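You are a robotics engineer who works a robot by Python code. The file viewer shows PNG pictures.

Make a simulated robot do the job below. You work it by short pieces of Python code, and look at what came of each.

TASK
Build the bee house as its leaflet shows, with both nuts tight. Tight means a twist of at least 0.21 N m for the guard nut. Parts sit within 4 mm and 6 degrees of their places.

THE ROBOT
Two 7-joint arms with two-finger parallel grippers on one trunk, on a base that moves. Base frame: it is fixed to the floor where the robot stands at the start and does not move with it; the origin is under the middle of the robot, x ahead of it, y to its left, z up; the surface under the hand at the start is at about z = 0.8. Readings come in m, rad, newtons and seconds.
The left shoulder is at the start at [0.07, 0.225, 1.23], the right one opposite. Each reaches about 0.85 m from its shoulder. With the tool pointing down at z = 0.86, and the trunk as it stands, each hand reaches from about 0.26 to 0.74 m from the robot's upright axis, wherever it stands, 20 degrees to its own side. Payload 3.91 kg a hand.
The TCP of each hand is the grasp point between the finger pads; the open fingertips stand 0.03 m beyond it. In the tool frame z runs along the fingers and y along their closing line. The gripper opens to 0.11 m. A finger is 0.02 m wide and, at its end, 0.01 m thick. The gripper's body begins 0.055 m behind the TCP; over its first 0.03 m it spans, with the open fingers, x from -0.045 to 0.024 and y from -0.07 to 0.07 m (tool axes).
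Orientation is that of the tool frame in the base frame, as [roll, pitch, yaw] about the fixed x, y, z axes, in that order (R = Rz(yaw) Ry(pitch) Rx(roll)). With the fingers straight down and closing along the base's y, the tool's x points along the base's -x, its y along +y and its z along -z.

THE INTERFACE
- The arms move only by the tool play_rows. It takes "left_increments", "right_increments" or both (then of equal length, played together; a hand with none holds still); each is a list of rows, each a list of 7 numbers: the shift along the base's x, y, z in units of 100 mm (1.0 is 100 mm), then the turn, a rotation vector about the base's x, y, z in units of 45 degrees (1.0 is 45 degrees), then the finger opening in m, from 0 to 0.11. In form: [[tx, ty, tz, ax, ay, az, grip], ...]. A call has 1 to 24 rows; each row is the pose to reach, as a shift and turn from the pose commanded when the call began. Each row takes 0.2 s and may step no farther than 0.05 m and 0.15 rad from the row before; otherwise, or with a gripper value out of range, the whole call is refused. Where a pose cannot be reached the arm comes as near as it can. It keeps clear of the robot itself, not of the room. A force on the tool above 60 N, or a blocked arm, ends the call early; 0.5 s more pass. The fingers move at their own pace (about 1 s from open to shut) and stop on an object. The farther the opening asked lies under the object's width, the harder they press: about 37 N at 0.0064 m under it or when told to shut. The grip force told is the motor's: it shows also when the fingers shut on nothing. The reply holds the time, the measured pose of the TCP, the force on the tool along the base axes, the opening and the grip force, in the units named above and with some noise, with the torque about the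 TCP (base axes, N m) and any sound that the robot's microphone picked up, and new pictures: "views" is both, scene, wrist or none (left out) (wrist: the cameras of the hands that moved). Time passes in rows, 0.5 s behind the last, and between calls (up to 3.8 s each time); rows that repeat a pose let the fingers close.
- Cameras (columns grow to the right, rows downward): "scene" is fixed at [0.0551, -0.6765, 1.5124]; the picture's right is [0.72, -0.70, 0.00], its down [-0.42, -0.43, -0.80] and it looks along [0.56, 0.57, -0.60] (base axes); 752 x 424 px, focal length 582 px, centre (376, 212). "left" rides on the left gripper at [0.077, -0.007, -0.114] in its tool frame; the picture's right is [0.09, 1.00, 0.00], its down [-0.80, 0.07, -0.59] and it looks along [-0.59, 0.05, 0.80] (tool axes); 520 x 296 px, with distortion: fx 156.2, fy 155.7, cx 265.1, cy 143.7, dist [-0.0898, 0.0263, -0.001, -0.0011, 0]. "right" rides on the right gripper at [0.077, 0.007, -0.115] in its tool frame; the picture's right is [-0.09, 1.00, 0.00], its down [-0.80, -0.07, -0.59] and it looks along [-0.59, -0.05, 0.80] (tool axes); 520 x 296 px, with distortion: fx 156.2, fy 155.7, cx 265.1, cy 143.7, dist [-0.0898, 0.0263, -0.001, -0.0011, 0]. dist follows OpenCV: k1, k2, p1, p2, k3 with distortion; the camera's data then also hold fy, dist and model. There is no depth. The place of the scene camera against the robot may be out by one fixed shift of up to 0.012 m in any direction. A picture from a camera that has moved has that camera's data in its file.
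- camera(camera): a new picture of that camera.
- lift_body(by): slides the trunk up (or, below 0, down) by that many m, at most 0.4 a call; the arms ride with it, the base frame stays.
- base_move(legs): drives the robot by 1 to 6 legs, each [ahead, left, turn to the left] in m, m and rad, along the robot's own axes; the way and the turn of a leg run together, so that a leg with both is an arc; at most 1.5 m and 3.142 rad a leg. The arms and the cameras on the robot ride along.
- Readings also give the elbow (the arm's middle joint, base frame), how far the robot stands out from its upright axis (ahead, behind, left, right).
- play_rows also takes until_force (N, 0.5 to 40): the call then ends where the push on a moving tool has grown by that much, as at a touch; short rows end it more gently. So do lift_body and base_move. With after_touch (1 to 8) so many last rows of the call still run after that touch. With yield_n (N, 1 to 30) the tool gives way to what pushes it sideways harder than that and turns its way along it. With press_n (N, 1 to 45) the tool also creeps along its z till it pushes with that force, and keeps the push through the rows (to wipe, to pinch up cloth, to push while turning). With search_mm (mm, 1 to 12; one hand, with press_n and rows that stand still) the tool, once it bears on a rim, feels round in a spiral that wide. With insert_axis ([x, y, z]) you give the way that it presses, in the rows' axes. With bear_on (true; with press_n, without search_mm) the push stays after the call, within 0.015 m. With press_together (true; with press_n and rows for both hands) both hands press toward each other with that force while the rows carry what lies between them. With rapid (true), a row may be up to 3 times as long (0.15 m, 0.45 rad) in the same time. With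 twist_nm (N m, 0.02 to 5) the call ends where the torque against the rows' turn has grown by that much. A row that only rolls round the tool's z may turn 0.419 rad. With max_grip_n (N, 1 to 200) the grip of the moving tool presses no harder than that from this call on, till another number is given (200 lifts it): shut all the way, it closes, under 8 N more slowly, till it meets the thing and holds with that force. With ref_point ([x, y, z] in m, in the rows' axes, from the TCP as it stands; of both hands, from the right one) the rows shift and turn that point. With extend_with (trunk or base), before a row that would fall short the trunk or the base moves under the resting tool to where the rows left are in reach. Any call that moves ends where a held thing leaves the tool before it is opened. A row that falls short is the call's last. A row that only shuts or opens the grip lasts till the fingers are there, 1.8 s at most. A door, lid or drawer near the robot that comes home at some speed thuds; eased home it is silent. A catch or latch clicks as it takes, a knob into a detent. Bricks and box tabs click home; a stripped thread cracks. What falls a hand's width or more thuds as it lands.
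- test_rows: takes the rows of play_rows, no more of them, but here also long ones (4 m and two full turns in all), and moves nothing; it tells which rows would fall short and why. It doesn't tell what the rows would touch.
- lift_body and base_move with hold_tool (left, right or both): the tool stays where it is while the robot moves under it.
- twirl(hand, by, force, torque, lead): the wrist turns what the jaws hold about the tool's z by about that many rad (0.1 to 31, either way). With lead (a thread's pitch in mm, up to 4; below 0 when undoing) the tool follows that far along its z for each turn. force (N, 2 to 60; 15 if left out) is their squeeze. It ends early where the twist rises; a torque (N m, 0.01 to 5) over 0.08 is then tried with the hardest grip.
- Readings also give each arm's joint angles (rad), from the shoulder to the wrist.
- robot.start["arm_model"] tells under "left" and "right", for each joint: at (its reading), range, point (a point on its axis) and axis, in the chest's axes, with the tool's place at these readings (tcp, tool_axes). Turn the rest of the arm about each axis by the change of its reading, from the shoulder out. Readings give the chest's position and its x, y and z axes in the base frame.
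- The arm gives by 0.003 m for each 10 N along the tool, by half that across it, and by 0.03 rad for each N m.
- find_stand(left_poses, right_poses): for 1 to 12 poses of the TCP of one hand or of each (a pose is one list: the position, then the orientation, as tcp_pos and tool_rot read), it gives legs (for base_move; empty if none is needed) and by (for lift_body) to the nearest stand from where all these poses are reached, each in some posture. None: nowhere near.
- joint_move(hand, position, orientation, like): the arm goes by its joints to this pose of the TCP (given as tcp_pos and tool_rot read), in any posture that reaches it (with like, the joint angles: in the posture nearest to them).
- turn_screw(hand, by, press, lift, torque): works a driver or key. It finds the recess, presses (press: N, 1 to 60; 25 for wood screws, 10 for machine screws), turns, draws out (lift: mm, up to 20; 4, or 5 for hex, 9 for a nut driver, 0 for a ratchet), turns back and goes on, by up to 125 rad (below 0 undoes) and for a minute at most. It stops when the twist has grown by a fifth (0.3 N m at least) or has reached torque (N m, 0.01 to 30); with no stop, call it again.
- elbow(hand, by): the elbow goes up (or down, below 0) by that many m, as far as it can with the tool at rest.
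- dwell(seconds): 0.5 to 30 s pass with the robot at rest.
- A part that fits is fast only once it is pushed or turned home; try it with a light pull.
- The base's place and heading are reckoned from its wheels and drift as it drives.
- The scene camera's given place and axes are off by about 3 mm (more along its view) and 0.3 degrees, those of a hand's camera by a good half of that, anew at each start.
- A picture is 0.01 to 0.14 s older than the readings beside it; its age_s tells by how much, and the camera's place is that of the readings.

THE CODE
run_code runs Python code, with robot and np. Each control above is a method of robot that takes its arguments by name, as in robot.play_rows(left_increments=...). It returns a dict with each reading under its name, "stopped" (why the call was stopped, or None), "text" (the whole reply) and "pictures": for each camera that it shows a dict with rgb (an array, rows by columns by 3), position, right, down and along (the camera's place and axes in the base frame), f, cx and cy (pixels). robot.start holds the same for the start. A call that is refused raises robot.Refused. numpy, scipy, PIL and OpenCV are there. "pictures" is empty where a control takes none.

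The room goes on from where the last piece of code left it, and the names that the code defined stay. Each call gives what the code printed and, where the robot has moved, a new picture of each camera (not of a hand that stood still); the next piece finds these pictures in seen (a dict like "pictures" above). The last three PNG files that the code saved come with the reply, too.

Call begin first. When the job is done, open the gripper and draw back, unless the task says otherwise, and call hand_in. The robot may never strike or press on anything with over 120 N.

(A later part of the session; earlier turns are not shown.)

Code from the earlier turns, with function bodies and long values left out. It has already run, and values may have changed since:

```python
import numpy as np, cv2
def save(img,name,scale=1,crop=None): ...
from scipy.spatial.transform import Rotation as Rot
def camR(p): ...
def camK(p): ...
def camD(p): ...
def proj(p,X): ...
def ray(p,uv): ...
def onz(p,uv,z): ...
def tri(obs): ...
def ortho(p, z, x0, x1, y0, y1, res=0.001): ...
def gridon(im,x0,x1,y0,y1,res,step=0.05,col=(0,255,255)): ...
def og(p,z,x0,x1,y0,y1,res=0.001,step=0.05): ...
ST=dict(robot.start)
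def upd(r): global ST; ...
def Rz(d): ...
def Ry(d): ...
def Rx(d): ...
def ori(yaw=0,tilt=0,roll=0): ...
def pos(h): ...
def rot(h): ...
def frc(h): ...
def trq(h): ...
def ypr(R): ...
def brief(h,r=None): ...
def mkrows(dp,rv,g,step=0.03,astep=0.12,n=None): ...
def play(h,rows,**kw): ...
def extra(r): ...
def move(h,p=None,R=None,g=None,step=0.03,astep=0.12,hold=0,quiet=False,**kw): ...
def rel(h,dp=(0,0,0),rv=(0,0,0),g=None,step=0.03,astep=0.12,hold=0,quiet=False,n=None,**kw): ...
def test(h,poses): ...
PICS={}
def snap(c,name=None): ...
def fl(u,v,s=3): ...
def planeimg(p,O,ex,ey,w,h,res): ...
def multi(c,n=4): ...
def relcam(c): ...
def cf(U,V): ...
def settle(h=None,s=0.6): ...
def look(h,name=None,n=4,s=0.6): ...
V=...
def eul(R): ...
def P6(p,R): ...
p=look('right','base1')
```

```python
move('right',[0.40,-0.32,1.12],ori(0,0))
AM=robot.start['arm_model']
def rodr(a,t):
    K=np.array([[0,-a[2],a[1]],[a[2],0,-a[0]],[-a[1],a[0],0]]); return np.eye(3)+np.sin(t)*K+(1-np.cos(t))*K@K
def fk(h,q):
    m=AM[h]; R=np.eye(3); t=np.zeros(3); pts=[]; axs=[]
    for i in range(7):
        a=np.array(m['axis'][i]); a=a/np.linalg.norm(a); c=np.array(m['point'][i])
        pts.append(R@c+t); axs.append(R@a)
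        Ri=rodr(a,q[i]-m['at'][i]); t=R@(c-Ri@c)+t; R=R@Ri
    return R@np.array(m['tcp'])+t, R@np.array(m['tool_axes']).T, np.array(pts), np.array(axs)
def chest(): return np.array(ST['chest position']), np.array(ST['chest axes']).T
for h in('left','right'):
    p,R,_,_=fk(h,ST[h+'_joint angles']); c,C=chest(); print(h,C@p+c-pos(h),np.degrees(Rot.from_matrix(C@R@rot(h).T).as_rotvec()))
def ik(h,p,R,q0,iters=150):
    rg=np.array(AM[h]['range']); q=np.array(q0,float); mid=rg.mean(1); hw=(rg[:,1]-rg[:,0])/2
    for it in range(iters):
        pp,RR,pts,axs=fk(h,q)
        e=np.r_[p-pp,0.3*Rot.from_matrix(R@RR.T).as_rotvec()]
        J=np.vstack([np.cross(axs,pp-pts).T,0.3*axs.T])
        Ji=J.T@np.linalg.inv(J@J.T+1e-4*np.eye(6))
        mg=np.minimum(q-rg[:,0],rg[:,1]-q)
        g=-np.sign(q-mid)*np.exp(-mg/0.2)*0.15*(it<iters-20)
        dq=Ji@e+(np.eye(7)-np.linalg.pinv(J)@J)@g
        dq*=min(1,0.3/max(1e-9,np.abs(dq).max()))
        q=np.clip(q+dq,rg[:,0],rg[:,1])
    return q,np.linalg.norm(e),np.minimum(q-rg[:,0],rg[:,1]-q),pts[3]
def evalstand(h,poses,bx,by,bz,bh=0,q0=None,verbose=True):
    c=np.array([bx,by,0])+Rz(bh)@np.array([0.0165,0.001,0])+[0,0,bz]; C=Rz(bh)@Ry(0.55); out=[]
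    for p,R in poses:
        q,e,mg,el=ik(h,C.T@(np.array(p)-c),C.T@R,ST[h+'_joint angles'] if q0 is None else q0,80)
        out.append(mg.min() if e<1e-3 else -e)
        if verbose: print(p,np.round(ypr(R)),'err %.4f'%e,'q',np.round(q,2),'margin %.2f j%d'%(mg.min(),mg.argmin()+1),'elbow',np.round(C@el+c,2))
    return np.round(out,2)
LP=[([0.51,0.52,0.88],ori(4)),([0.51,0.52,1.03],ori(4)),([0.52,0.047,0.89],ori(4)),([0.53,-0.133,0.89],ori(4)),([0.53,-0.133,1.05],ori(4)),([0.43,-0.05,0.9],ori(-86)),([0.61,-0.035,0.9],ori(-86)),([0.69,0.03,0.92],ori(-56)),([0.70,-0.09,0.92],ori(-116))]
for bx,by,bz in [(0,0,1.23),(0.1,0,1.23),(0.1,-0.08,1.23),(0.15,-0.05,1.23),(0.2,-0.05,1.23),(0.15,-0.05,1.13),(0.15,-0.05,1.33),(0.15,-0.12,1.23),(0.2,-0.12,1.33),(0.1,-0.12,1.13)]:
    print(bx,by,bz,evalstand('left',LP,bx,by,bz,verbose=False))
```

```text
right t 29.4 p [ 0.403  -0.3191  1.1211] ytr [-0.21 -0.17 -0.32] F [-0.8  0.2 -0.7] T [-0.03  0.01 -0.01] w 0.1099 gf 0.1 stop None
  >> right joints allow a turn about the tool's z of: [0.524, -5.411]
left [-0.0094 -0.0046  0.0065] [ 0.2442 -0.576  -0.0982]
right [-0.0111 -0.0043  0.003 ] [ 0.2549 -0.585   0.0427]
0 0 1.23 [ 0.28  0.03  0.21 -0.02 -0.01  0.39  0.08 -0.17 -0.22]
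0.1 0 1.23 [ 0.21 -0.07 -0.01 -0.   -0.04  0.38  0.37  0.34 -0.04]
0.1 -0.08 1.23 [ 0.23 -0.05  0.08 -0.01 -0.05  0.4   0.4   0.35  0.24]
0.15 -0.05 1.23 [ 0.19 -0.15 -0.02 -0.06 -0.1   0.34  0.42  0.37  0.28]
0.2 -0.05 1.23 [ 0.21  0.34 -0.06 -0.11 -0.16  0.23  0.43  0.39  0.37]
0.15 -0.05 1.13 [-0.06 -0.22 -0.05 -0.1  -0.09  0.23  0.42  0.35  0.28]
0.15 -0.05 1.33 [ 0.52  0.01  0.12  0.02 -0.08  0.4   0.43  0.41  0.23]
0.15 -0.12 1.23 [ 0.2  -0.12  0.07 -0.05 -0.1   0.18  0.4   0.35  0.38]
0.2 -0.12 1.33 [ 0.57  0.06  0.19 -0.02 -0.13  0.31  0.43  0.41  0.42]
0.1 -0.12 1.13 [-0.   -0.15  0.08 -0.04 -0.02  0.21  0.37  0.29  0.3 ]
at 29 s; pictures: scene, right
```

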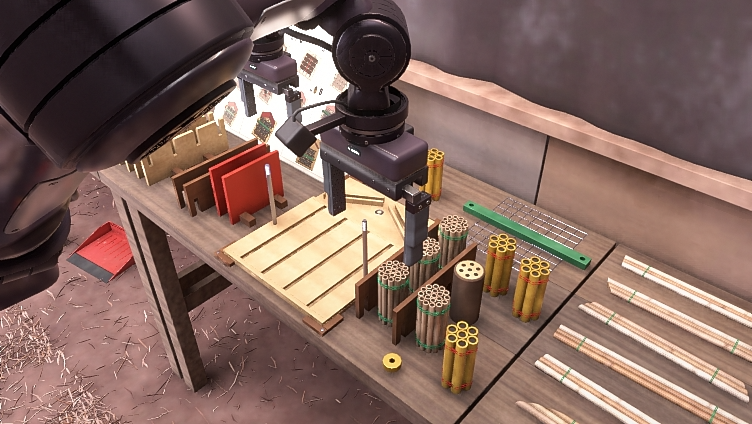

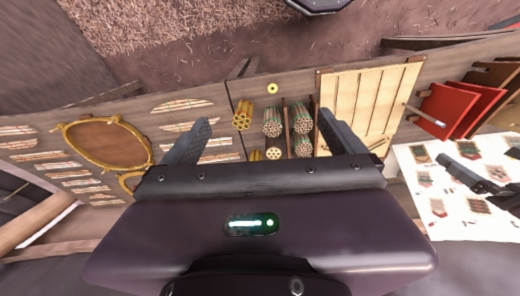

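```python
LP2=[([0.51,0.52,0.88],ori(-176)),([0.51,0.52,1.03],ori(-176)),([0.52,0.047,0.89],ori(-176)),([0.53,-0.133,0.89],ori(-176)),([0.53,-0.133,1.05],ori(-176)),([0.43,-0.05,0.9],ori(-86)),([0.61,-0.035,0.9],ori(-86)),([0.69,0.03,0.92],ori(-56)),([0.70,-0.09,0.92],ori(-116))]
q0=np.array(ST['left_joint angles']); q0[6]=0.5
for bx,by,bz in [(0,0,1.23),(0.1,0,1.23),(0.1,-0.08,1.23),(0.15,-0.05,1.23),(0.15,-0.05,1.33),(0.15,-0.12,1.23),(0.15,-0.12,1.3),(0.12,-0.1,1.3),(0.2,-0.12,1.33)]:
    print(bx,by,bz,evalstand('left',LP2,bx,by,bz,q0=q0,verbose=False))
evalstand('left',LP2,0.13,-0.1,1.28,q0=q0)
evalstand('left',LP,0.13,-0.1,1.28)
```

```text
0 0 1.23 [ 0.28  0.03  0.39 -0.02 -0.    0.4   0.08 -0.17 -0.2 ]
0.1 0 1.23 [ 0.21 -0.07  0.42  0.14  0.17  0.39  0.37  0.33 -0.04]
0.1 -0.08 1.23 [ 0.23 -0.05  0.38  0.38  0.42  0.4   0.39  0.34  0.24]
0.15 -0.05 1.23 [ 0.19 -0.15  0.39  0.3   0.36  0.34  0.4   0.37  0.29]
0.15 -0.05 1.33 [0.52 0.01 0.42 0.3  0.32 0.39 0.41 0.39 0.24]
0.15 -0.12 1.23 [ 0.2  -0.12  0.34  0.43  0.46  0.18  0.39  0.35  0.37]
0.15 -0.12 1.3 [ 0.44 -0.03  0.39  0.42  0.46  0.34  0.41  0.38  0.38]
0.12 -0.1 1.3 [ 0.43 -0.01  0.4   0.41  0.45  0.4   0.4   0.37  0.34]
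0.2 -0.12 1.33 [0.57 0.05 0.41 0.41 0.43 0.31 0.42 0.4  0.4 ]
[0.51, 0.52, 0.88] [-176.   -0.    0.] err 0.0000 q [ 1.48  1.4  -1.99  1.15 -1.1   0.19 -1.7 ] margin 0.37 j5 elbow [0.27 0.41 1.27]
[0.51, 0.52, 1.03] [-176.   -0.    0.] err 0.0404 q [ 2.24  1.49 -2.27  1.23 -1.47  0.06 -1.78] margin 0.00 j5 elbow [0.24 0.42 1.3 ]
[0.52, 0.047, 0.89] [-176.   -0.    0.] err 0.0000 q [ 1.65  0.66 -2.12  1.98 -1.08 -0.13 -0.23] margin 0.39 j5 elbow [0.45 0.29 1.29]
[0.53, -0.133, 0.89] [-176.   -0.    0.] err 0.0000 q [ 1.65  0.04 -2.08  1.64 -1.05  0.04  0.09] margin 0.41 j5 elbow [0.51 0.12 1.29]
[0.53, -0.133, 1.05] [-176.   -0.    0.] err 0.0000 q [ 2.15  0.08 -2.04  1.85 -1.01  0.44  0.26] margin 0.46 j5 elbow [0.46 0.13 1.44]
[0.43, -0.05, 0.9] [-86.  -0.   0.] err 0.0000 q [ 1.68  0.3  -2.12  2.14 -1.07 -0.18  1.84] margin 0.37 j4 elbow [0.5  0.19 1.3 ]
[0.61, -0.035, 0.9] [-86.  -0.   0.] err 0.0000 q [ 1.67  0.3  -2.1   1.56 -1.07  0.1   1.34] margin 0.40 j5 elbow [0.5  0.19 1.3 ]
[0.69, 0.03, 0.92] [-56.  -0.   0.] err 0.0000 q [ 1.69  0.34 -2.12  1.3  -1.1   0.24  1.58] margin 0.37 j5 elbow [0.49 0.2  1.3 ]
[0.7, -0.09, 0.92] [-116.   -0.    0.] err 0.0000 q [ 1.64 -0.02 -2.13  1.01 -1.11  0.35  0.64] margin 0.35 j5 elbow [0.5  0.1  1.29]
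[0.51, 0.52, 0.88] [ 4. -0.  0.] err 0.0000 q [ 1.47  1.4  -1.98  1.15 -1.1   0.19  1.44] margin 0.37 j5 elbow [0.27 0.41 1.27]
[0.51, 0.52, 1.03] [ 4. -0.  0.] err 0.0408 q [ 2.24  1.49 -2.26  1.23 -1.47  0.06  1.36] margin 0.00 j5 elbow [0.24 0.42 1.3 ]
[0.52, 0.047, 0.89] [ 4. -0.  0.] err 0.0000 q [ 1.5   0.71 -1.94  1.96 -1.2  -0.2   2.86] margin 0.14 j7 elbow [0.44 0.3  1.26]
[0.53, -0.133, 0.89] [ 4. -0.  0.] err 0.0076 q [ 1.27  0.16 -1.63  1.55 -1.45 -0.29  3.  ] margin 0.00 j7 elbow [0.49 0.15 1.19]
[0.53, -0.133, 1.05] [ 4. -0.  0.] err 0.0734 q [ 1.72  0.17 -1.61  1.76 -1.47  0.14  3.  ] margin 0.00 j5 elbow [0.5  0.15 1.32]
[0.43, -0.05, 0.9] [-86.  -0.   0.] err 0.0000 q [ 1.69  0.29 -2.13  2.14 -1.05 -0.17  1.84] margin 0.37 j4 elbow [0.5  0.19 1.31]
[0.61, -0.035, 0.9] [-86.  -0.   0.] err 0.0000 q [ 1.68  0.29 -2.12  1.57 -1.05  0.11  1.35] margin 0.42 j5 elbow [0.5  0.19 1.3 ]
[0.69, 0.03, 0.92] [-56.  -0.   0.] err 0.0000 q [ 1.69  0.34 -2.13  1.3  -1.09  0.25  1.58] margin 0.38 j5 elbow [0.49 0.2  1.31]
[0.7, -0.09, 0.92] [-116.   -0.    0.] err 0.0000 q [ 1.65 -0.02 -2.15  1.02 -1.1   0.37  0.65] margin 0.37 j5 elbow [0.5  0.1  1.29]
at 29 s; pictures: none, as the robot has not moved
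```

```python
print(evalstand('left',LP2,0.13,-0.08,1.33,q0=q0,verbose=False))
r=upd(robot.lift_body(by=0.10)); extra(r)
r=upd(robot.base_move(legs=[[0.13,-0.08,0]])); print(r['text'])
```

```text
[0.52 0.04 0.43 0.38 0.4  0.4  0.41 0.39 0.28]
t: 33.3
left_tcp_pos: [0.6897, 0.0193, 1.1307]
left_tool_rot: [3.132, 0.002, -3.077]
left_contact_force: [1.0, -0.2, -0.8]
left_ft_torque: [-0.02, 0.0, 0.03]
left_grip_width: 0.1099
left_grasp_force: 0.0
left_joint angles: [2.019, 0.279, -2.075, 1.365, -1.3, 0.487, 2.679]
left_elbow: [0.4685, 0.2101, 1.4486]
right_tcp_pos: [0.5323, -0.4021, 1.2186]
right_tool_rot: [-3.138, -0.003, 3.137]
right_contact_force: [0.2, 0.5, 0.8]
right_ft_torque: [-0.05, -0.01, 0.0]
right_grip_width: 0.1099
right_grasp_force: 0.0
right_joint angles: [-0.197, 2.3, 0.384, 2.082, -1.265, 0.658, 2.412]
right_elbow: [0.2607, -0.5238, 1.5302]
trunk travel left (down, up): [-0.824, 0.116]
robot x, y, heading: [0.1296, -0.0814, 0.0]
stands out: [0.611, 0.265, 0.367, 0.527]
chest position: [0.1367, -0.0815, 1.3285]
chest axes: [[1.0, 0.0014, -0.0048], [-0.0014, 1.0, 0.0018], [0.0048, -0.0017, 1.0]]
at 33 s; pictures: scene, right, left
```

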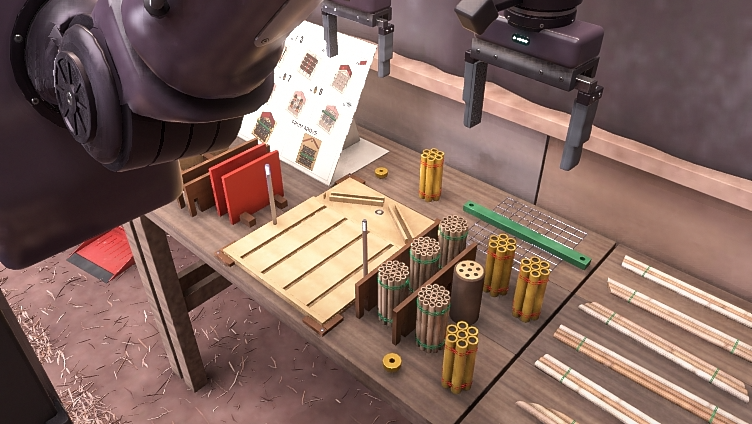

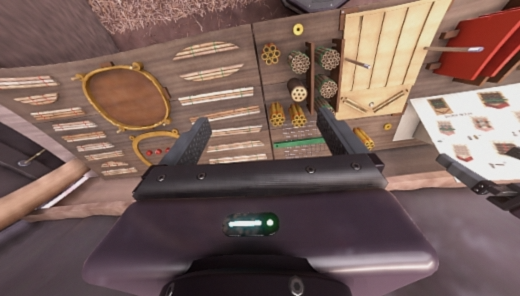

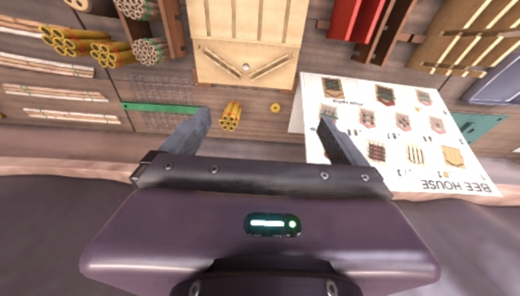

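```python
V=[([0.64,0.0,1.02],-20,0),([0.58,-0.04,1.01],-50,0),([0.54,-0.06,1.01],-86,0),([0.64,-0.07,1.01],-86,0),([0.52,-0.06,1.01],-130,0),([0.52,-0.04,1.01],-176,0),([0.45,-0.02,1.01],-176,0),([0.52,-0.02,1.01],-220,0),([0.56,0.0,1.01],-266,0)]
r=test('left',[(p,ori(y,t)) for p,y,t in V[:5]])
for i,(p,y,t) in enumerate(V):
    r=move('left',p,ori(y,t),quiet=True)
    if r['stopped']: break
    q=look('left','CL%d'%i); brief('left'); print('   ',ST['left_joint angles'],q['R'].T@(q['position']-q['tcp']))
def montage(ims,cols):
    h,w=ims[0].shape[:2]; rows=(len(ims)+cols-1)//cols
    M=np.zeros((rows*h,cols*w,3),np.uint8)
    for i,m in enumerate(ims): M[i//cols*h:i//cols*h+h,i%cols*w:i%cols*w+w]=m
    return M
save(montage([og(PICS['CL%d'%i],0.816,0.38,0.78,-0.22,0.14,0.0008) for i in range(9)],3),'a.png')
```

```text
every row is in reach
left t 35.4 p [0.6393 0.0016 1.0217] ytr [-19.86  -0.23  -0.09] F [-0.3  1.  -0.2] T [0.01 0.01 0.  ] w 0.1099 gf 0.1 stop None
    [1.864, 0.302, -2.135, 1.564, -1.096, 0.283, 2.471] [ 0.0785 -0.0081 -0.1153]
left t 38.0 p [ 0.5815 -0.0392  1.0094] ytr [-50.05   0.17   0.03] F [ 0.9  0.7 -0.5] T [0.01 0.   0.  ] w 0.1099 gf 0.0 stop None
    [1.899, 0.23, -2.157, 1.744, -1.016, 0.227, 2.178] [ 0.0783 -0.0086 -0.1153]
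left t 40.3 p [ 0.5399 -0.0603  1.0091] ytr [-85.92  -0.     0.03] F [0.3 1.4 0.1] T [ 0.   -0.01  0.  ] w 0.1099 gf 0.1 stop None
    [1.977, 0.148, -2.203, 1.864, -0.922, 0.229, 1.733] [ 0.0778 -0.0082 -0.1159]
left t 42.1 p [ 0.6412 -0.0692  1.0111] ytr [-86.03  -0.11  -0.15] F [-0.2 -0.6  0.3] T [0.02 0.02 0.01] w 0.1099 gf 0.0 stop None
    [1.908, 0.049, -2.243, 1.45, -0.953, 0.405, 1.484] [ 0.0769 -0.0097 -0.1159]
left t 44.6 p [ 0.5175 -0.0596  1.0086] ytr [-130.15    0.11    0.03] F [ 0.2 -0.2 -0.1] T [-0.02  0.02 -0.01] w 0.1099 gf 0.2 stop None
    [2.044, 0.115, -2.255, 1.943, -0.836, 0.232, 1.049] [ 0.0771 -0.0075 -0.1165]
left t 46.9 p [ 0.5207 -0.0402  1.0125] ytr [-175.76    0.29   -0.21] F [-0.7  0.5 -0.1] T [0.   0.03 0.02] w 0.1099 gf 0.1 stop None
    [2.056, 0.169, -2.274, 1.974, -0.84, 0.225, 0.215] [ 0.0743 -0.0057 -0.1138]
left t 48.5 p [ 0.4489 -0.0201  1.0076] ytr [-176.28    0.11    0.09] F [ 0.7  0.3 -0.3] T [ 0.03 -0.02 -0.01] w 0.1099 gf 0.1 stop None
    [2.061, 0.234, -2.25, 2.225, -0.857, 0.075, 0.346] [ 0.0758 -0.0056 -0.1161]
left t 50.8 p [ 0.5217 -0.0197  1.0109] ytr [139.95  -0.     0.26] F [-0.5  0.1 -0.6] T [ 0.   -0.01 -0.03] w 0.1099 gf 0.0 stop None
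    [2.066, 0.236, -2.299, 2.012, -0.836, 0.204, -0.597] [ 0.0763 -0.0057 -0.1152]
left t 53.1 p [0.5601 0.0005 1.0097] ytr [94.17 -0.34  0.15] F [-0.4  0.1 -0.2] T [-0.02 -0.01 -0.02] w 0.1099 gf 0.0 stop None
    [1.979, 0.326, -2.253, 1.895, -0.937, 0.202, -1.569] [ 0.0774 -0.0057 -0.1161]
at 53 s; pictures: scene, left, a.png
```

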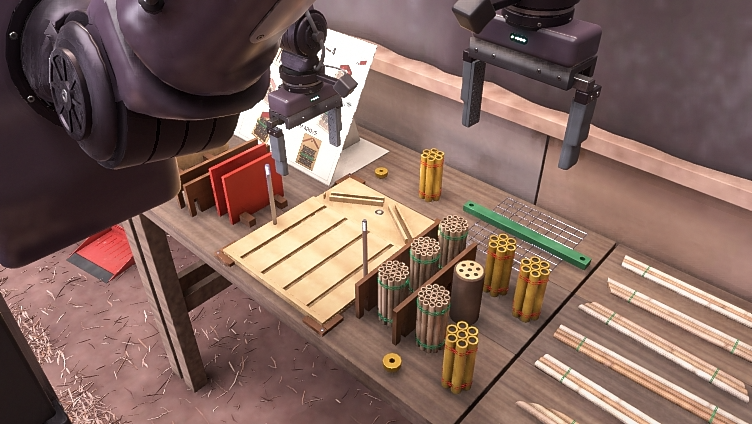

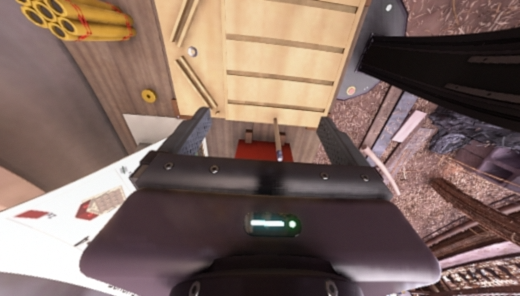

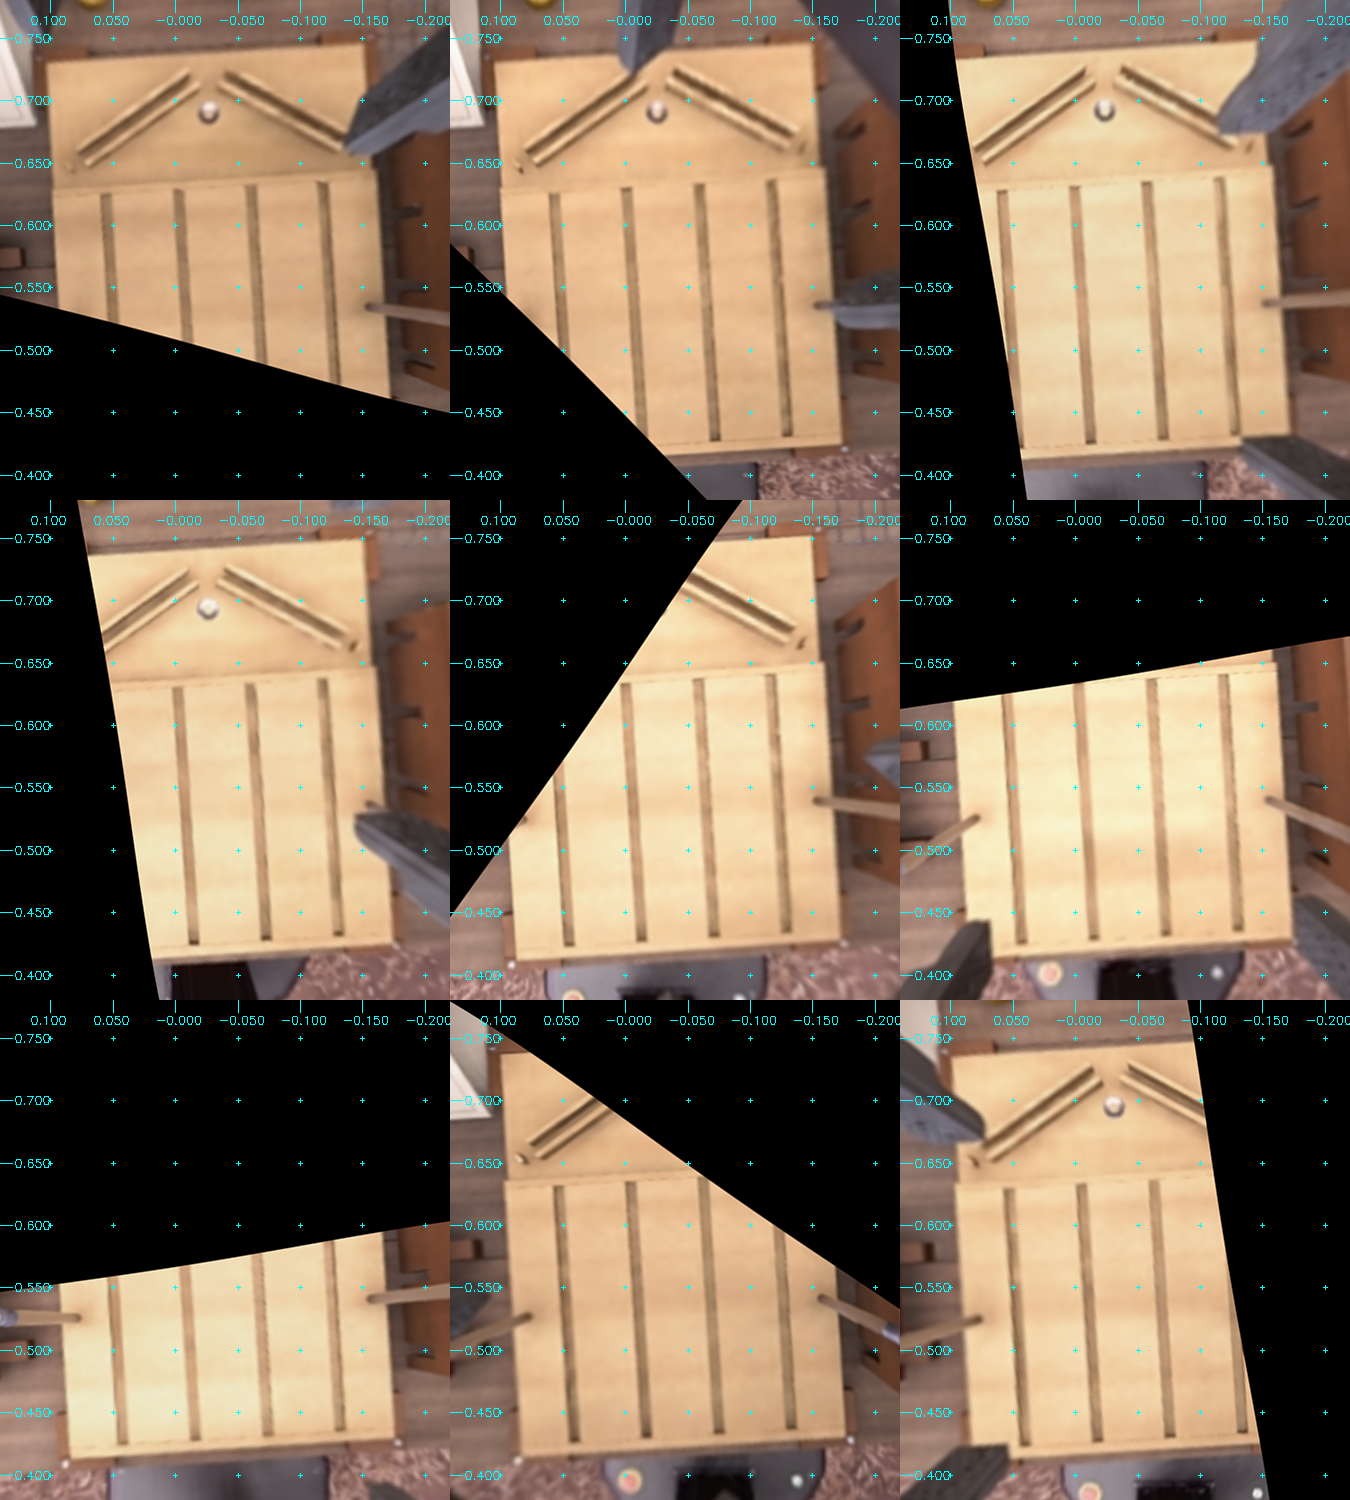

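```python
from scipy.optimize import least_squares
from scipy.ndimage import map_coordinates, gaussian_filter
def gray(p,w=(0.3,0.5,0.2)):
    return p['rgb'].astype(float)@np.array(w)
MOUNT={'left':dict(t=np.array([0.077,-0.007,-0.1145]),R=np.array([[0.0875,0.9962,0],[-0.8007,0.0705,-0.5948],[-0.5925,0.052,0.8039]])),
       'right':dict(t=np.array([0.077,0.007,-0.1145]),R=np.array([[-0.0875,0.9962,0],[-0.8007,-0.0705,-0.5948],[-0.5925,-0.052,0.8039]]))}
for h in MOUNT: MOUNT[h]['R']=Rot.from_matrix(MOUNT[h]['R']).as_matrix()
def withpose(p,pos_,Rc):
    q=dict(p); q['position']=pos_; q['right'],q['down'],q['along']=Rc; return q
def corr(p,d):
    # d: shift (3) and turn (3) in the camera's own axes
    Rc=Rot.from_matrix(camR(p)).as_matrix()
    return withpose(p,p['position']+Rc.T@d[:3],Rot.from_rotvec(d[3:]).as_matrix().T@Rc)
def fromtcp(p):
    m=MOUNT[p['cam']]; return withpose(p,p['tcp']+p['R']@m['t'],m['R']@p['R'].T)
def toolcam(h,p,d=np.zeros(6)):
    m=MOUNT[h]; return corr(withpose(p,m['t'],m['R']),d)
def handmask(p):
    M=np.ones(p['rgb'].shape[:2],np.uint8)
    if p.get('cam','scene')=='scene': return M
    tc=toolcam(p['cam'],p); w=p['grip']/2
    for s in(1,-1):
        P=[[x,s*y,z] for x in(-0.013,0.013) for y,z in[(w-0.003,0.034),(w+0.014,0.034),(w-0.003,-0.055),(w+0.028,-0.055),(w+0.022,-0.0)]]
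        cv2.fillConvexPoly(M,cv2.convexHull(proj(tc,P).astype(np.int32)),0)
    cv2.fillConvexPoly(M,np.array([[135,146],[385,146],[450,296],[70,296]],np.int32),0)
    M[:2]=0;M[-2:]=0;M[:,:2]=0;M[:,-2:]=0
    return M
def findedges(p,segs,rng=2.5,G=None,ds=0.004,mask=None,thr=3):
    # segs: list of (A,B,Nside,pol): brightness rises toward Nside if pol>0; returns list of (segidx,t,uv)
    G=gaussian_filter(gray(p) if G is None else G,0.5); M=handmask(p) if mask is None else mask
    out=[]; ss=np.arange(-rng-0.5,rng+0.51,0.1)
    for k,(A,B,N,pol) in enumerate(segs):
        A=np.array(A);B=np.array(B); n=max(2,int(np.linalg.norm(B-A)/ds)); ts=(np.arange(n)+0.5)/n
        P=A+ts[:,None]*(B-A); c=(P-p['position'])@camR(p).T
        ok=(c[:,2]>0.02)&(c[:,0]**2+c[:,1]**2<5*c[:,2]**2)
        uv=proj(p,P); tg=proj(p,P+(B-A)*1e-3)-uv; tg/=np.linalg.norm(tg,axis=1,keepdims=True)+1e-12
        nn=np.c_[-tg[:,1],tg[:,0]]; sg=np.sign(((proj(p,P+np.array(N)*1e-3)-uv)*nn).sum(1)); nn*=sg[:,None]
        for i in range(n):
            if not ok[i]: continue
            L=uv[i]+ss[:,None]*nn[i]
            if L[:,0].min()<1 or L[:,1].min()<1 or L[:,0].max()>G.shape[1]-2 or L[:,1].max()>G.shape[0]-2: continue
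            if not M[L[:,1].round().astype(int),L[:,0].round().astype(int)].all(): continue
            pr=np.mean([map_coordinates(G,[L[:,1]+o*tg[i,1],L[:,0]+o*tg[i,0]],order=1) for o in(-0.7,0,0.7)],0)
            g=(pr[10:]-pr[:-10]); g=g*pol if pol else np.abs(g); g=gaussian_filter(g,3,mode='nearest'); j=g.argmax()
            if j==0 or j==len(g)-1 or g[j]<thr: continue
            out.append((k,ts[i],uv[i]+ss[j+5]*nn[i]))
    return out
def edgeres(p,segs,E):
    if not E: return np.zeros(0)
    k=np.array([e[0] for e in E]); t=np.array([e[1] for e in E]); uv=np.array([e[2] for e in E])
    A=np.array([s[0] for s in segs])[k]; B=np.array([s[1] for s in segs])[k]
    P=A+t[:,None]*(B-A); a=proj(p,P); tg=proj(p,P+(B-A)*1e-3)-a; tg/=np.linalg.norm(tg,axis=1,keepdims=True)
    return (uv-a)[:,0]*-tg[:,1]+(uv-a)[:,1]*tg[:,0]
def drawsegs(p,segs,E=None,scale=4,crop=None,col=(0,255,0)):
    im=cv2.resize(p['rgb'],None,fx=scale,fy=scale,interpolation=cv2.INTER_CUBIC)
    for s in segs:
        P=np.array(s[0])+np.linspace(0,1,12)[:,None]*(np.array(s[1])-np.array(s[0]))
        c=(P-p['position'])@camR(p).T; P=P[(c[:,2]>0.01)&(c[:,0]**2+c[:,1]**2<6*c[:,2]**2)]
        if len(P)>1: cv2.polylines(im,[(((proj(p,P)+0.5)*scale-0.5)*16).astype(np.int32)],False,col,1,cv2.LINE_AA,4)
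    for e in E or []: cv2.circle(im,tuple(((e[2]+0.5)*scale).astype(int)),1,(255,0,255),-1)
    if crop: im=im[crop[1]*scale:crop[3]*scale,crop[0]*scale:crop[2]*scale]
    return im
def boardsegs(b):
    x,y,z,yaw,s,w,Lg,W,un=b; R=Rz(yaw); O=np.array([x,y,z]); f=lambda u,v,d=0:O+R@np.array([u,v,d]); U=R[:,0];Vv=R[:,1]
    S=[]
    for k in range(4):
        v=(1.5-k)*s
        S+=[(f(-Lg/2+.008,v+w/2),f(Lg/2-.008,v+w/2),Vv,1),(f(-Lg/2+.008,v-w/2),f(Lg/2-.008,v-w/2),-Vv,1)]
        for rep in range(3): S+=[(f(Lg/2,v-0.0015),f(Lg/2,v+0.0015),U,1),(f(-Lg/2,v-0.0015),f(-Lg/2,v+0.0015),-U,1)]
    S+=[(f(-0.08,W/2),f(0.1,W/2),Vv,-1),(f(-0.08,-W/2),f(0.1,-W/2),-Vv,-1)]
    return S
b0=np.array([0.530,-0.0365,0.816,3.7,0.058,0.008,0.207,0.26,-0.111])
views=[PICS['CL%d'%i] for i in range(9)]
def pnp(p,segs,rngs=(3,2,1.5),prior=1.0,G=None):
    d=np.zeros(6)
    for rg in rngs:
        E=findedges(corr(p,d),segs,rg,G=G)
        d=least_squares(lambda d:np.r_[edgeres(corr(p,d),segs,E),prior*d[:3]/0.005,prior*d[3:]/0.01],d,loss='soft_l1',f_scale=0.3,x_scale=1e-3).x
    return d,E,edgeres(corr(p,d),segs,E)
DS=[];ES=[]
for p in views:
    d,E,r=pnp(p,boardsegs(b0)); DS.append(d); ES.append(E); print(np.round(d[:3]*1e3,1),np.round(np.degrees(d[3:]),2),len(E),np.median(np.abs(r)).round(2))
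save(montage([drawsegs(corr(views[i],DS[i]),boardsegs(b0),ES[i],4,(150,0,400,150)) for i in (2,5)],1),'a.png')
```

```text
[2.1 0.2 1. ] [-0.22  0.12 -0.31] 326 0.3
[1.3 0.8 1. ] [ 0.02 -0.03 -0.04] 419 0.3
[1.4 0.4 0.9] [-0.14 -0.25 -0.13] 420 0.31
[ 0.9 -0.4  0.2] [ 0.12  0.03 -0.08] 331 0.3
[-0.7  0.8  2. ] [-0.05 -0.08 -0.08] 447 0.3
[-1.4  2.1  1.1] [-0.03  0.07 -0.23] 492 0.2
[-1.9  1.4  1.5] [-0.06 -0.04 -0.14] 344 0.3
[-0.1  2.8  2.4] [-0.27  0.04 -0.1 ] 456 0.3
[-0.3  2.3  2.3] [-0.14  0.23  0.01] 389 0.3
at 53 s; pictures: a.png
```

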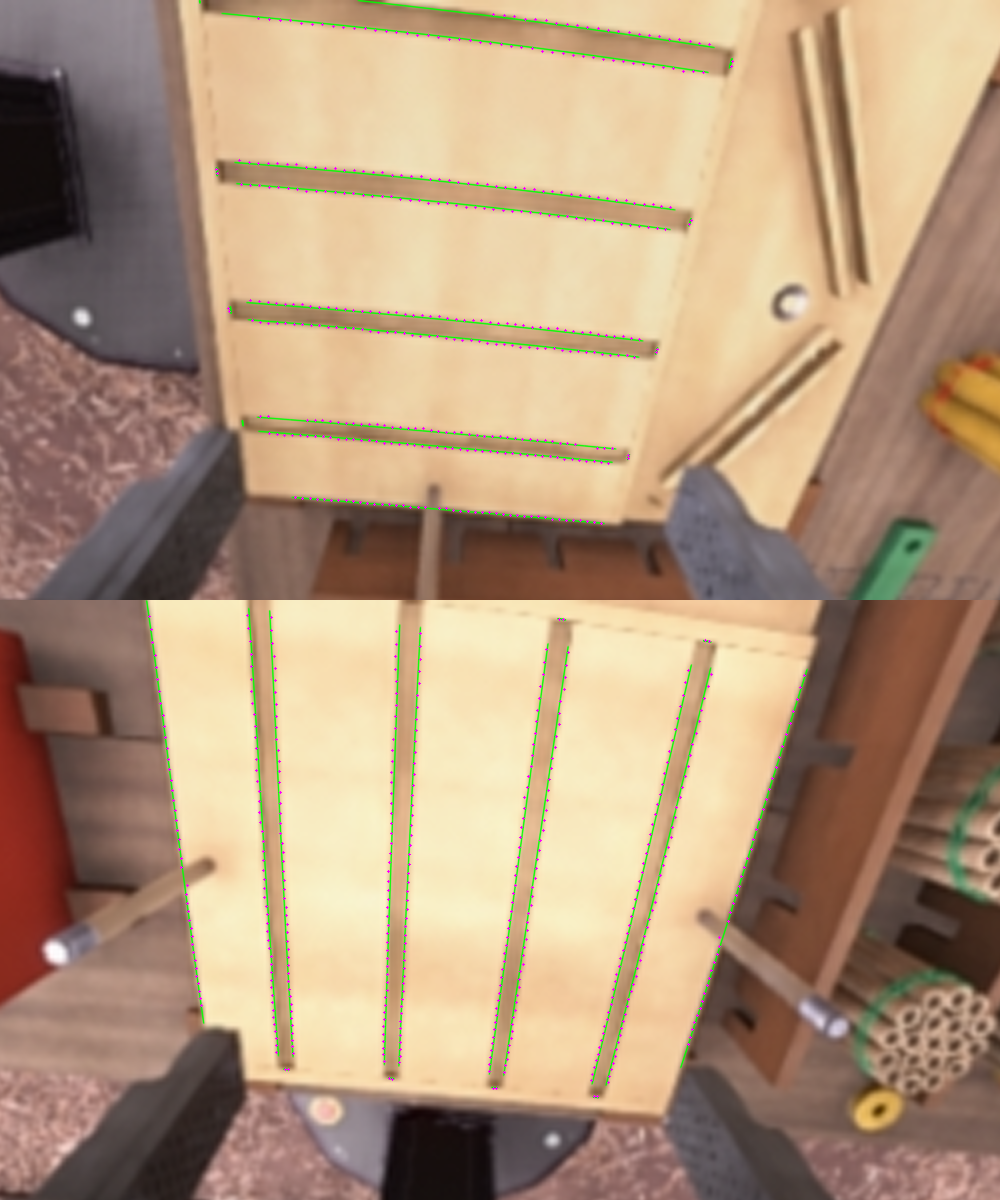

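```python
def joint(views,ES,base,b0,perview=None):
    def f(x):
        b=np.r_[x[:8],b0[8]]; S=boardsegs(b); r=[]
        for i,(p,E) in enumerate(zip(views,ES)):
            d=x[8:14]+(x[14+6*i:20+6*i] if perview else 0)
            r.append(edgeres(corr(base(p),d),S,E)*(0.3 if perview else 1))
        r.append(x[8:11]/0.003*0.3); r.append(x[11:14]/0.004*0.3)
        if perview: r.append((x[14:].reshape(-1,6)/np.array(perview)).ravel()*0.1)
        return np.concatenate(r)
    x0=np.r_[b0[:8],np.zeros(6+(6*len(views) if perview else 0))]
    s=least_squares(f,x0,loss='soft_l1',f_scale=0.3,x_scale=np.r_[1e-3,1e-3,1e-3,.1,np.full(len(x0)-4,1e-3)])
    return s.x,f(s.x)
for nm,base in(('campose',lambda p:p),('tcp',fromtcp)):
    x,r=joint(views,ES,base,b0); print(nm,x[:8],'mount',np.round(x[8:11]*1e3,2),np.round(np.degrees(x[11:14]),3),'rms',np.sqrt(np.mean(np.minimum(r**2,1))))
    x,r=joint(views,ES,base,b0,[.0005]*3+[.002]*3); print(nm,x[:8],'mount',np.round(x[8:11]*1e3,2),np.round(np.degrees(x[11:14]),3),'rms',np.sqrt(np.mean(np.minimum((r/.3)**2,1))))
    D=x[14:].reshape(-1,6)
    for p,d in zip(views,D): print('   ',np.round(camR(p).T@d[:3]*1e3,2),np.round(np.degrees(camR(p).T@d[3:]),2))
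```

```text
campose [ 0.5304 -0.0374  0.8702  2.8699  0.0574  0.0091  0.2049  0.2569] mount [ -0.18  31.2  -39.43] [-0.21  -0.421  0.613] rms 0.36929203478895417
campose [ 0.5305 -0.0381  0.8182  3.597   0.0577  0.0092  0.206   0.2584] mount [0.59 1.94 1.33] [-0.062 -0.043 -0.037] rms 0.13145036029237686
    [ 0.05  0.04 -0.28] [-0.09 -0.05  0.16]
    [ 0.32 -0.1  -0.04] [-0.03  0.04 -0.08]
    [ 0.06 -0.44 -0.17] [-0.1   0.02 -0.05]
    [0.2  0.51 0.23] [ 0.2   0.02 -0.05]
    [-0.36 -0.42 -0.62] [-0.    0.04 -0.04]
    [0.09 0.18 0.68] [0.03 0.   0.12]
    [0.14 0.65 0.01] [ 0.08 -0.05 -0.  ]
    [-0.5  -0.15  0.17] [ 0.07  0.18 -0.01]
    [-0.02 -0.29 -0.02] [ 0.01  0.1  -0.03]
tcp [ 0.5319 -0.0371  0.9595  3.0205  0.0583  0.0093  0.2079  0.2613] mount [   0.38   87.02 -116.77] [-0.194 -0.312  0.459] rms 0.25070176911004494
tcp [ 0.5318 -0.0377  0.8139  3.5551  0.0583  0.0093  0.2081  0.261 ] mount [0.89 1.36 0.97] [-0.051 -0.043 -0.039] rms 0.13074844928262686
    [ 0.16  0.04 -0.48] [-0.06 -0.08  0.09]
    [ 0.12 -0.02 -0.24] [-0.01  0.09 -0.09]
    [ 0.01 -0.03  0.28] [-0.12  0.02 -0.05]
    [0.1  0.25 0.4 ] [0.09 0.04 0.03]
    [-0.03  0.21  0.27] [0.11 0.03 0.04]
    [-0.71 -0.39 -1.15] [-0.03  0.02 -0.04]
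    [0.09 0.15 0.4 ] [-0.05 -0.06  0.02]
    [-0.37 -0.15 -0.2 ] [-0.    0.1   0.05]
    [ 0.45 -0.1   0.46] [ 0.1  -0.01 -0.03]
at 53 s; pictures: none, as the robot has not moved
```

```python
V2=[([0.54,-0.03,1.06],-200,-22,0),([0.56,-0.03,1.02],-176,0,22),([0.50,-0.03,1.02],-176,0,-22),([0.47,-0.03,1.02],-176,25,0),([0.52,-0.04,0.94],-176,0,0)]
for i,(p,y,t,ro) in enumerate(V2):
    if i==4: move('left',[0.52,-0.04,1.02],ori(-176),quiet=True)
    r=move('left',p,ori(y,t,ro),quiet=True)
    if r['stopped']: break
    q=look('left','CL%d'%(i+9)); brief('left'); print('   ',ST['left_joint angles'],q['R'].T@(q['position']-q['tcp']))
move('left',[0.52,-0.04,1.02],ori(-176),quiet=True)
views=[PICS['CL%d'%i] for i in range(14)]
b0=np.array([0.531,-0.038,0.816,3.57,0.058,0.0092,0.207,0.26,-0.111])
ES=[]
for p in views:
    d,E,r=pnp(p,boardsegs(b0)); ES.append(E); print(np.round(d[:3]*1e3,1),np.round(np.degrees(d[3:]),2),len(E),np.median(np.abs(r)).round(2))
for nm,base in(('campose',lambda p:p),('tcp',fromtcp)):
    x,r=joint(views,ES,base,b0,[.0005]*3+[.002]*3); print(nm,x[:8],'mount',np.round(x[8:11]*1e3,2),np.round(np.degrees(x[11:14]),3),'rms',np.sqrt(np.mean(np.minimum((r/.3)**2,1))))
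    D=x[14:].reshape(-1,6)
    for p,d in zip(views,D): print('   ',np.round(camR(p).T@d[:3]*1e3,2),np.round(np.degrees(camR(p).T@d[3:]),2))
    globals()['X_'+nm]=x
```

```text
left t 56.4 p [ 0.5399 -0.0318  1.0603] ytr [160.12 -22.23  -0.26] F [ 0.3 -1.1  0. ] T [-0.01  0.01 -0.01] w 0.1099 gf 0.1 stop None
    [1.957, 0.456, -2.033, 2.21, -1.059, -0.267, -0.229] [ 0.0763 -0.0067 -0.1155]
left t 58.7 p [ 0.56   -0.0287  1.0192] ytr [-176.28    0.29   21.98] F [-0.1 -1.  -0.4] T [0.05 0.02 0.03] w 0.1099 gf 0.1 stop None
    [1.738, 0.674, -1.998, 1.967, -0.848, 0.089, -0.227] [ 0.0743 -0.0048 -0.1156]
left t 61.2 p [ 0.4979 -0.0303  1.0193] ytr [-175.99   -0.11  -22.04] F [-0.3  0.5  0.1] T [ 0.   -0.01  0.01] w 0.1099 gf 0.0 stop None
    [1.955, -0.065, -2.145, 1.822, -1.288, 0.342, 0.241] [ 0.0763 -0.0078 -0.1162]
left t 63.2 p [ 0.4712 -0.0303  1.0214] ytr [-176.22   25.21    0.15] F [-0.3  0.7  0. ] T [-0.01  0.    0.02] w 0.1099 gf 0.1 stop None
    [1.847, 0.321, -2.098, 1.855, -1.082, 0.569, -0.009] [ 0.0748 -0.0073 -0.1143]
left t 66.1 p [ 0.5207 -0.0383  0.9377] ytr [-175.93    0.06    0.32] F [-0.1  0.3 -0.7] T [-0.01 -0.02 -0.01] w 0.1099 gf 0.0 stop None
    [1.761, 0.216, -2.217, 1.854, -0.934, 0.017, 0.082] [ 0.0749 -0.0059 -0.1173]
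[1.3 1.2 1.8] [-0.26 -0.03 -0.23] 325 0.1
[1.4 2.  2.1] [-0.04 -0.15  0.02] 420 0.1
[0.9 1.4 2. ] [-0.2  -0.09  0.02] 418 0.1
[1.5 1.1 1. ] [ 0.09 -0.03  0.05] 332 0.1
[0.5 1.6 2.4] [-0.01 -0.06  0.03] 446 0.1
[0.3 1.5 0.7] [-0.03  0.02 -0.12] 489 0.1
[-0.6  0.7  1.1] [-0.05 -0.07 -0.03] 342 0.1
[0.7 1.4 1.4] [-0.27 -0.03  0.01] 456 0.09
[-0.4  0.4  1.3] [-0.23  0.06  0.09] 392 0.1
[0.2 1.4 2.3] [-0.07 -0.03  0.04] 382 0.1
[-0.8  0.7  0.3] [-0.06 -0.09 -0.01] 433 0.09
[1.8 1.3 1.6] [-0.09 -0.17 -0.19] 450 0.1
[0.8 1.4 0.3] [-0.08 -0.03  0.01] 178 0.1
[0.1 1.6 2.2] [-0.02 -0.03 -0.1 ] 413 0.1
campose [ 0.5305 -0.0382  0.8193  3.5625  0.0577  0.0092  0.2061  0.2586] mount [0.68 2.83 0.36] [-0.058 -0.072 -0.029] rms 0.12856401808307116
    [ 0.02  0.05 -0.25] [-0.09 -0.04  0.15]
    [ 0.26 -0.06 -0.04] [-0.03  0.03 -0.09]
    [ 0.03 -0.37 -0.17] [-0.1   0.01 -0.06]
    [0.15 0.53 0.23] [ 0.2   0.   -0.06]
    [-0.35 -0.4  -0.58] [-0.    0.02 -0.05]
    [0.18 0.16 0.71] [ 0.02 -0.01  0.11]
    [0.21 0.6  0.05] [ 0.08 -0.07 -0.  ]
    [-0.46 -0.2   0.21] [ 0.04  0.18 -0.02]
    [ 0.03 -0.42  0.03] [-0.01  0.1  -0.04]
    [ 0.02 -0.19 -0.6 ] [-0.03 -0.03 -0.05]
    [0.41 0.48 0.12] [ 0.03 -0.04 -0.03]
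    [-0.09 -0.2  -0.34] [0.16 0.03 0.07]
    [ 0.09 -0.24  0.67] [-0.05  0.04  0.01]
    [-0.52  0.27 -0.05] [0.02 0.04 0.07]
tcp [ 0.5319 -0.0379  0.8135  3.549   0.0586  0.0093  0.209   0.2622] mount [1.   2.06 0.18] [-0.049 -0.056 -0.035] rms 0.12828168187292843
    [ 0.2   0.1  -0.51] [-0.06 -0.08  0.1 ]
    [ 0.07  0.03 -0.37] [-0.    0.09 -0.08]
    [-0.04  0.05  0.15] [-0.11  0.02 -0.04]
    [0.2  0.3  0.37] [0.1  0.   0.04]
    [-0.    0.25  0.18] [0.12 0.01 0.05]
    [-0.5  -0.41 -1.25] [-0.03 -0.02 -0.04]
    [0.14 0.12 0.29] [-0.04 -0.07  0.03]
    [-0.23 -0.26 -0.27] [-0.04  0.07  0.05]
    [ 0.6  -0.31  0.42] [ 0.06 -0.04 -0.03]
    [-0.19  0.26 -0.51] [ 0.11  0.05 -0.11]
    [0.34 0.16 0.43] [-0.08 -0.08 -0.03]
    [ 0.12 -0.38  0.39] [0.08 0.   0.03]
    [-0.12  0.25  0.03] [ 0.06  0.04 -0.01]
    [-0.84 -0.23  0.5 ] [-0.04  0.08  0.05]
at 67 s; pictures: scene, left
```

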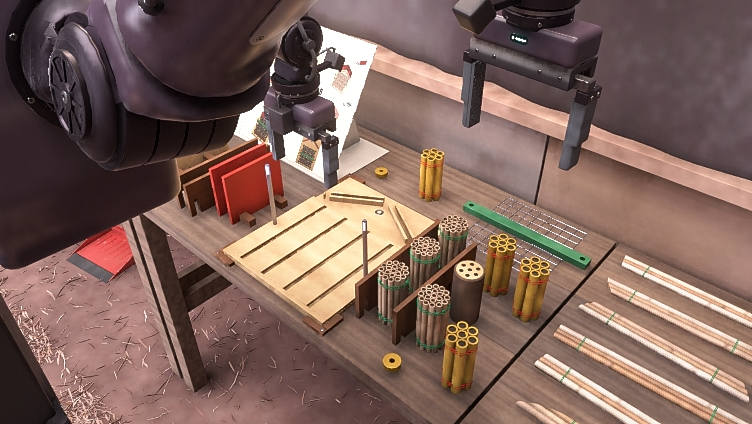

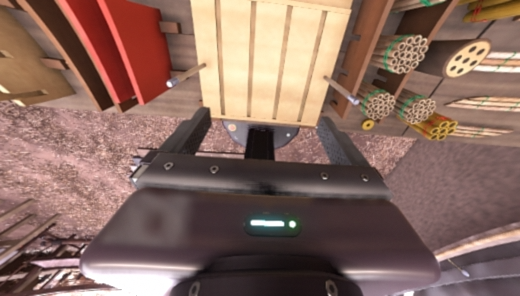

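```python
CAL={'left':np.array([0.8e-3,1.8e-3,0.9e-3,*np.radians([-0.055,-0.06,-0.033])]),'right':np.zeros(6)}
def grip(h,g,**kw):
    r=play(h,[[0,0,0,0,0,0,g]],**kw); return r
move('left',[0.56,-0.036,0.90],ori(-176.45),g=0.04,quiet=True)
grip('left',0.04); PICS['F40']=look('left'); brief('left')
grip('left',0.012); PICS['F12']=look('left'); brief('left')
grip('left',0.0); PICS['F0']=look('left'); brief('left')
def fingersegs(w,xh=0.01,zt=0.03):
    S=[]
    for s in(1,-1):
        y=s*w/2
        S+=[([xh,y,zt],[xh,y,-0.03],[0,-s,0],0),([-xh,y,zt],[-xh,y,-0.03],[0,-s,0],0),([-xh,y,zt],[xh,y,zt],[0,0,1],0),([xh,y,zt],[xh,y+s*0.01,zt],[0,0,1],0)]
    return S
save(montage([drawsegs(toolcam('left',PICS[k],CAL['left']),fingersegs(PICS[k]['grip']),None,10,(215,85,325,165)) for k in('F40','F12')],1),'a.png')
save(PICS['F0']['rgb'],'b.png',10,(215,85,325,165))
```

```text
left t 71.1 p [ 0.5624 -0.0345  0.8985] ytr [-176.33    0.29   -0.09] F [ 0.1 -0.6 -0.4] T [-0.02  0.   -0.01] w 0.0408 gf 0.0 stop None
left t 72.4 p [ 0.5627 -0.0358  0.8983] ytr [-176.33    0.29   -0.21] F [-0.2 -0.4 -0.7] T [ 0.01  0.03 -0.01] w 0.0117 gf 0.0 stop None
left t 73.8 p [ 0.5615 -0.0352  0.8986] ytr [-176.28   -0.11    0.26] F [ 0.3 -0.3  0.5] T [ 0.    0.01 -0.02] w 0.0002 gf 24.4 stop None
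at 74 s; pictures: scene, left, a.png, b.png
```

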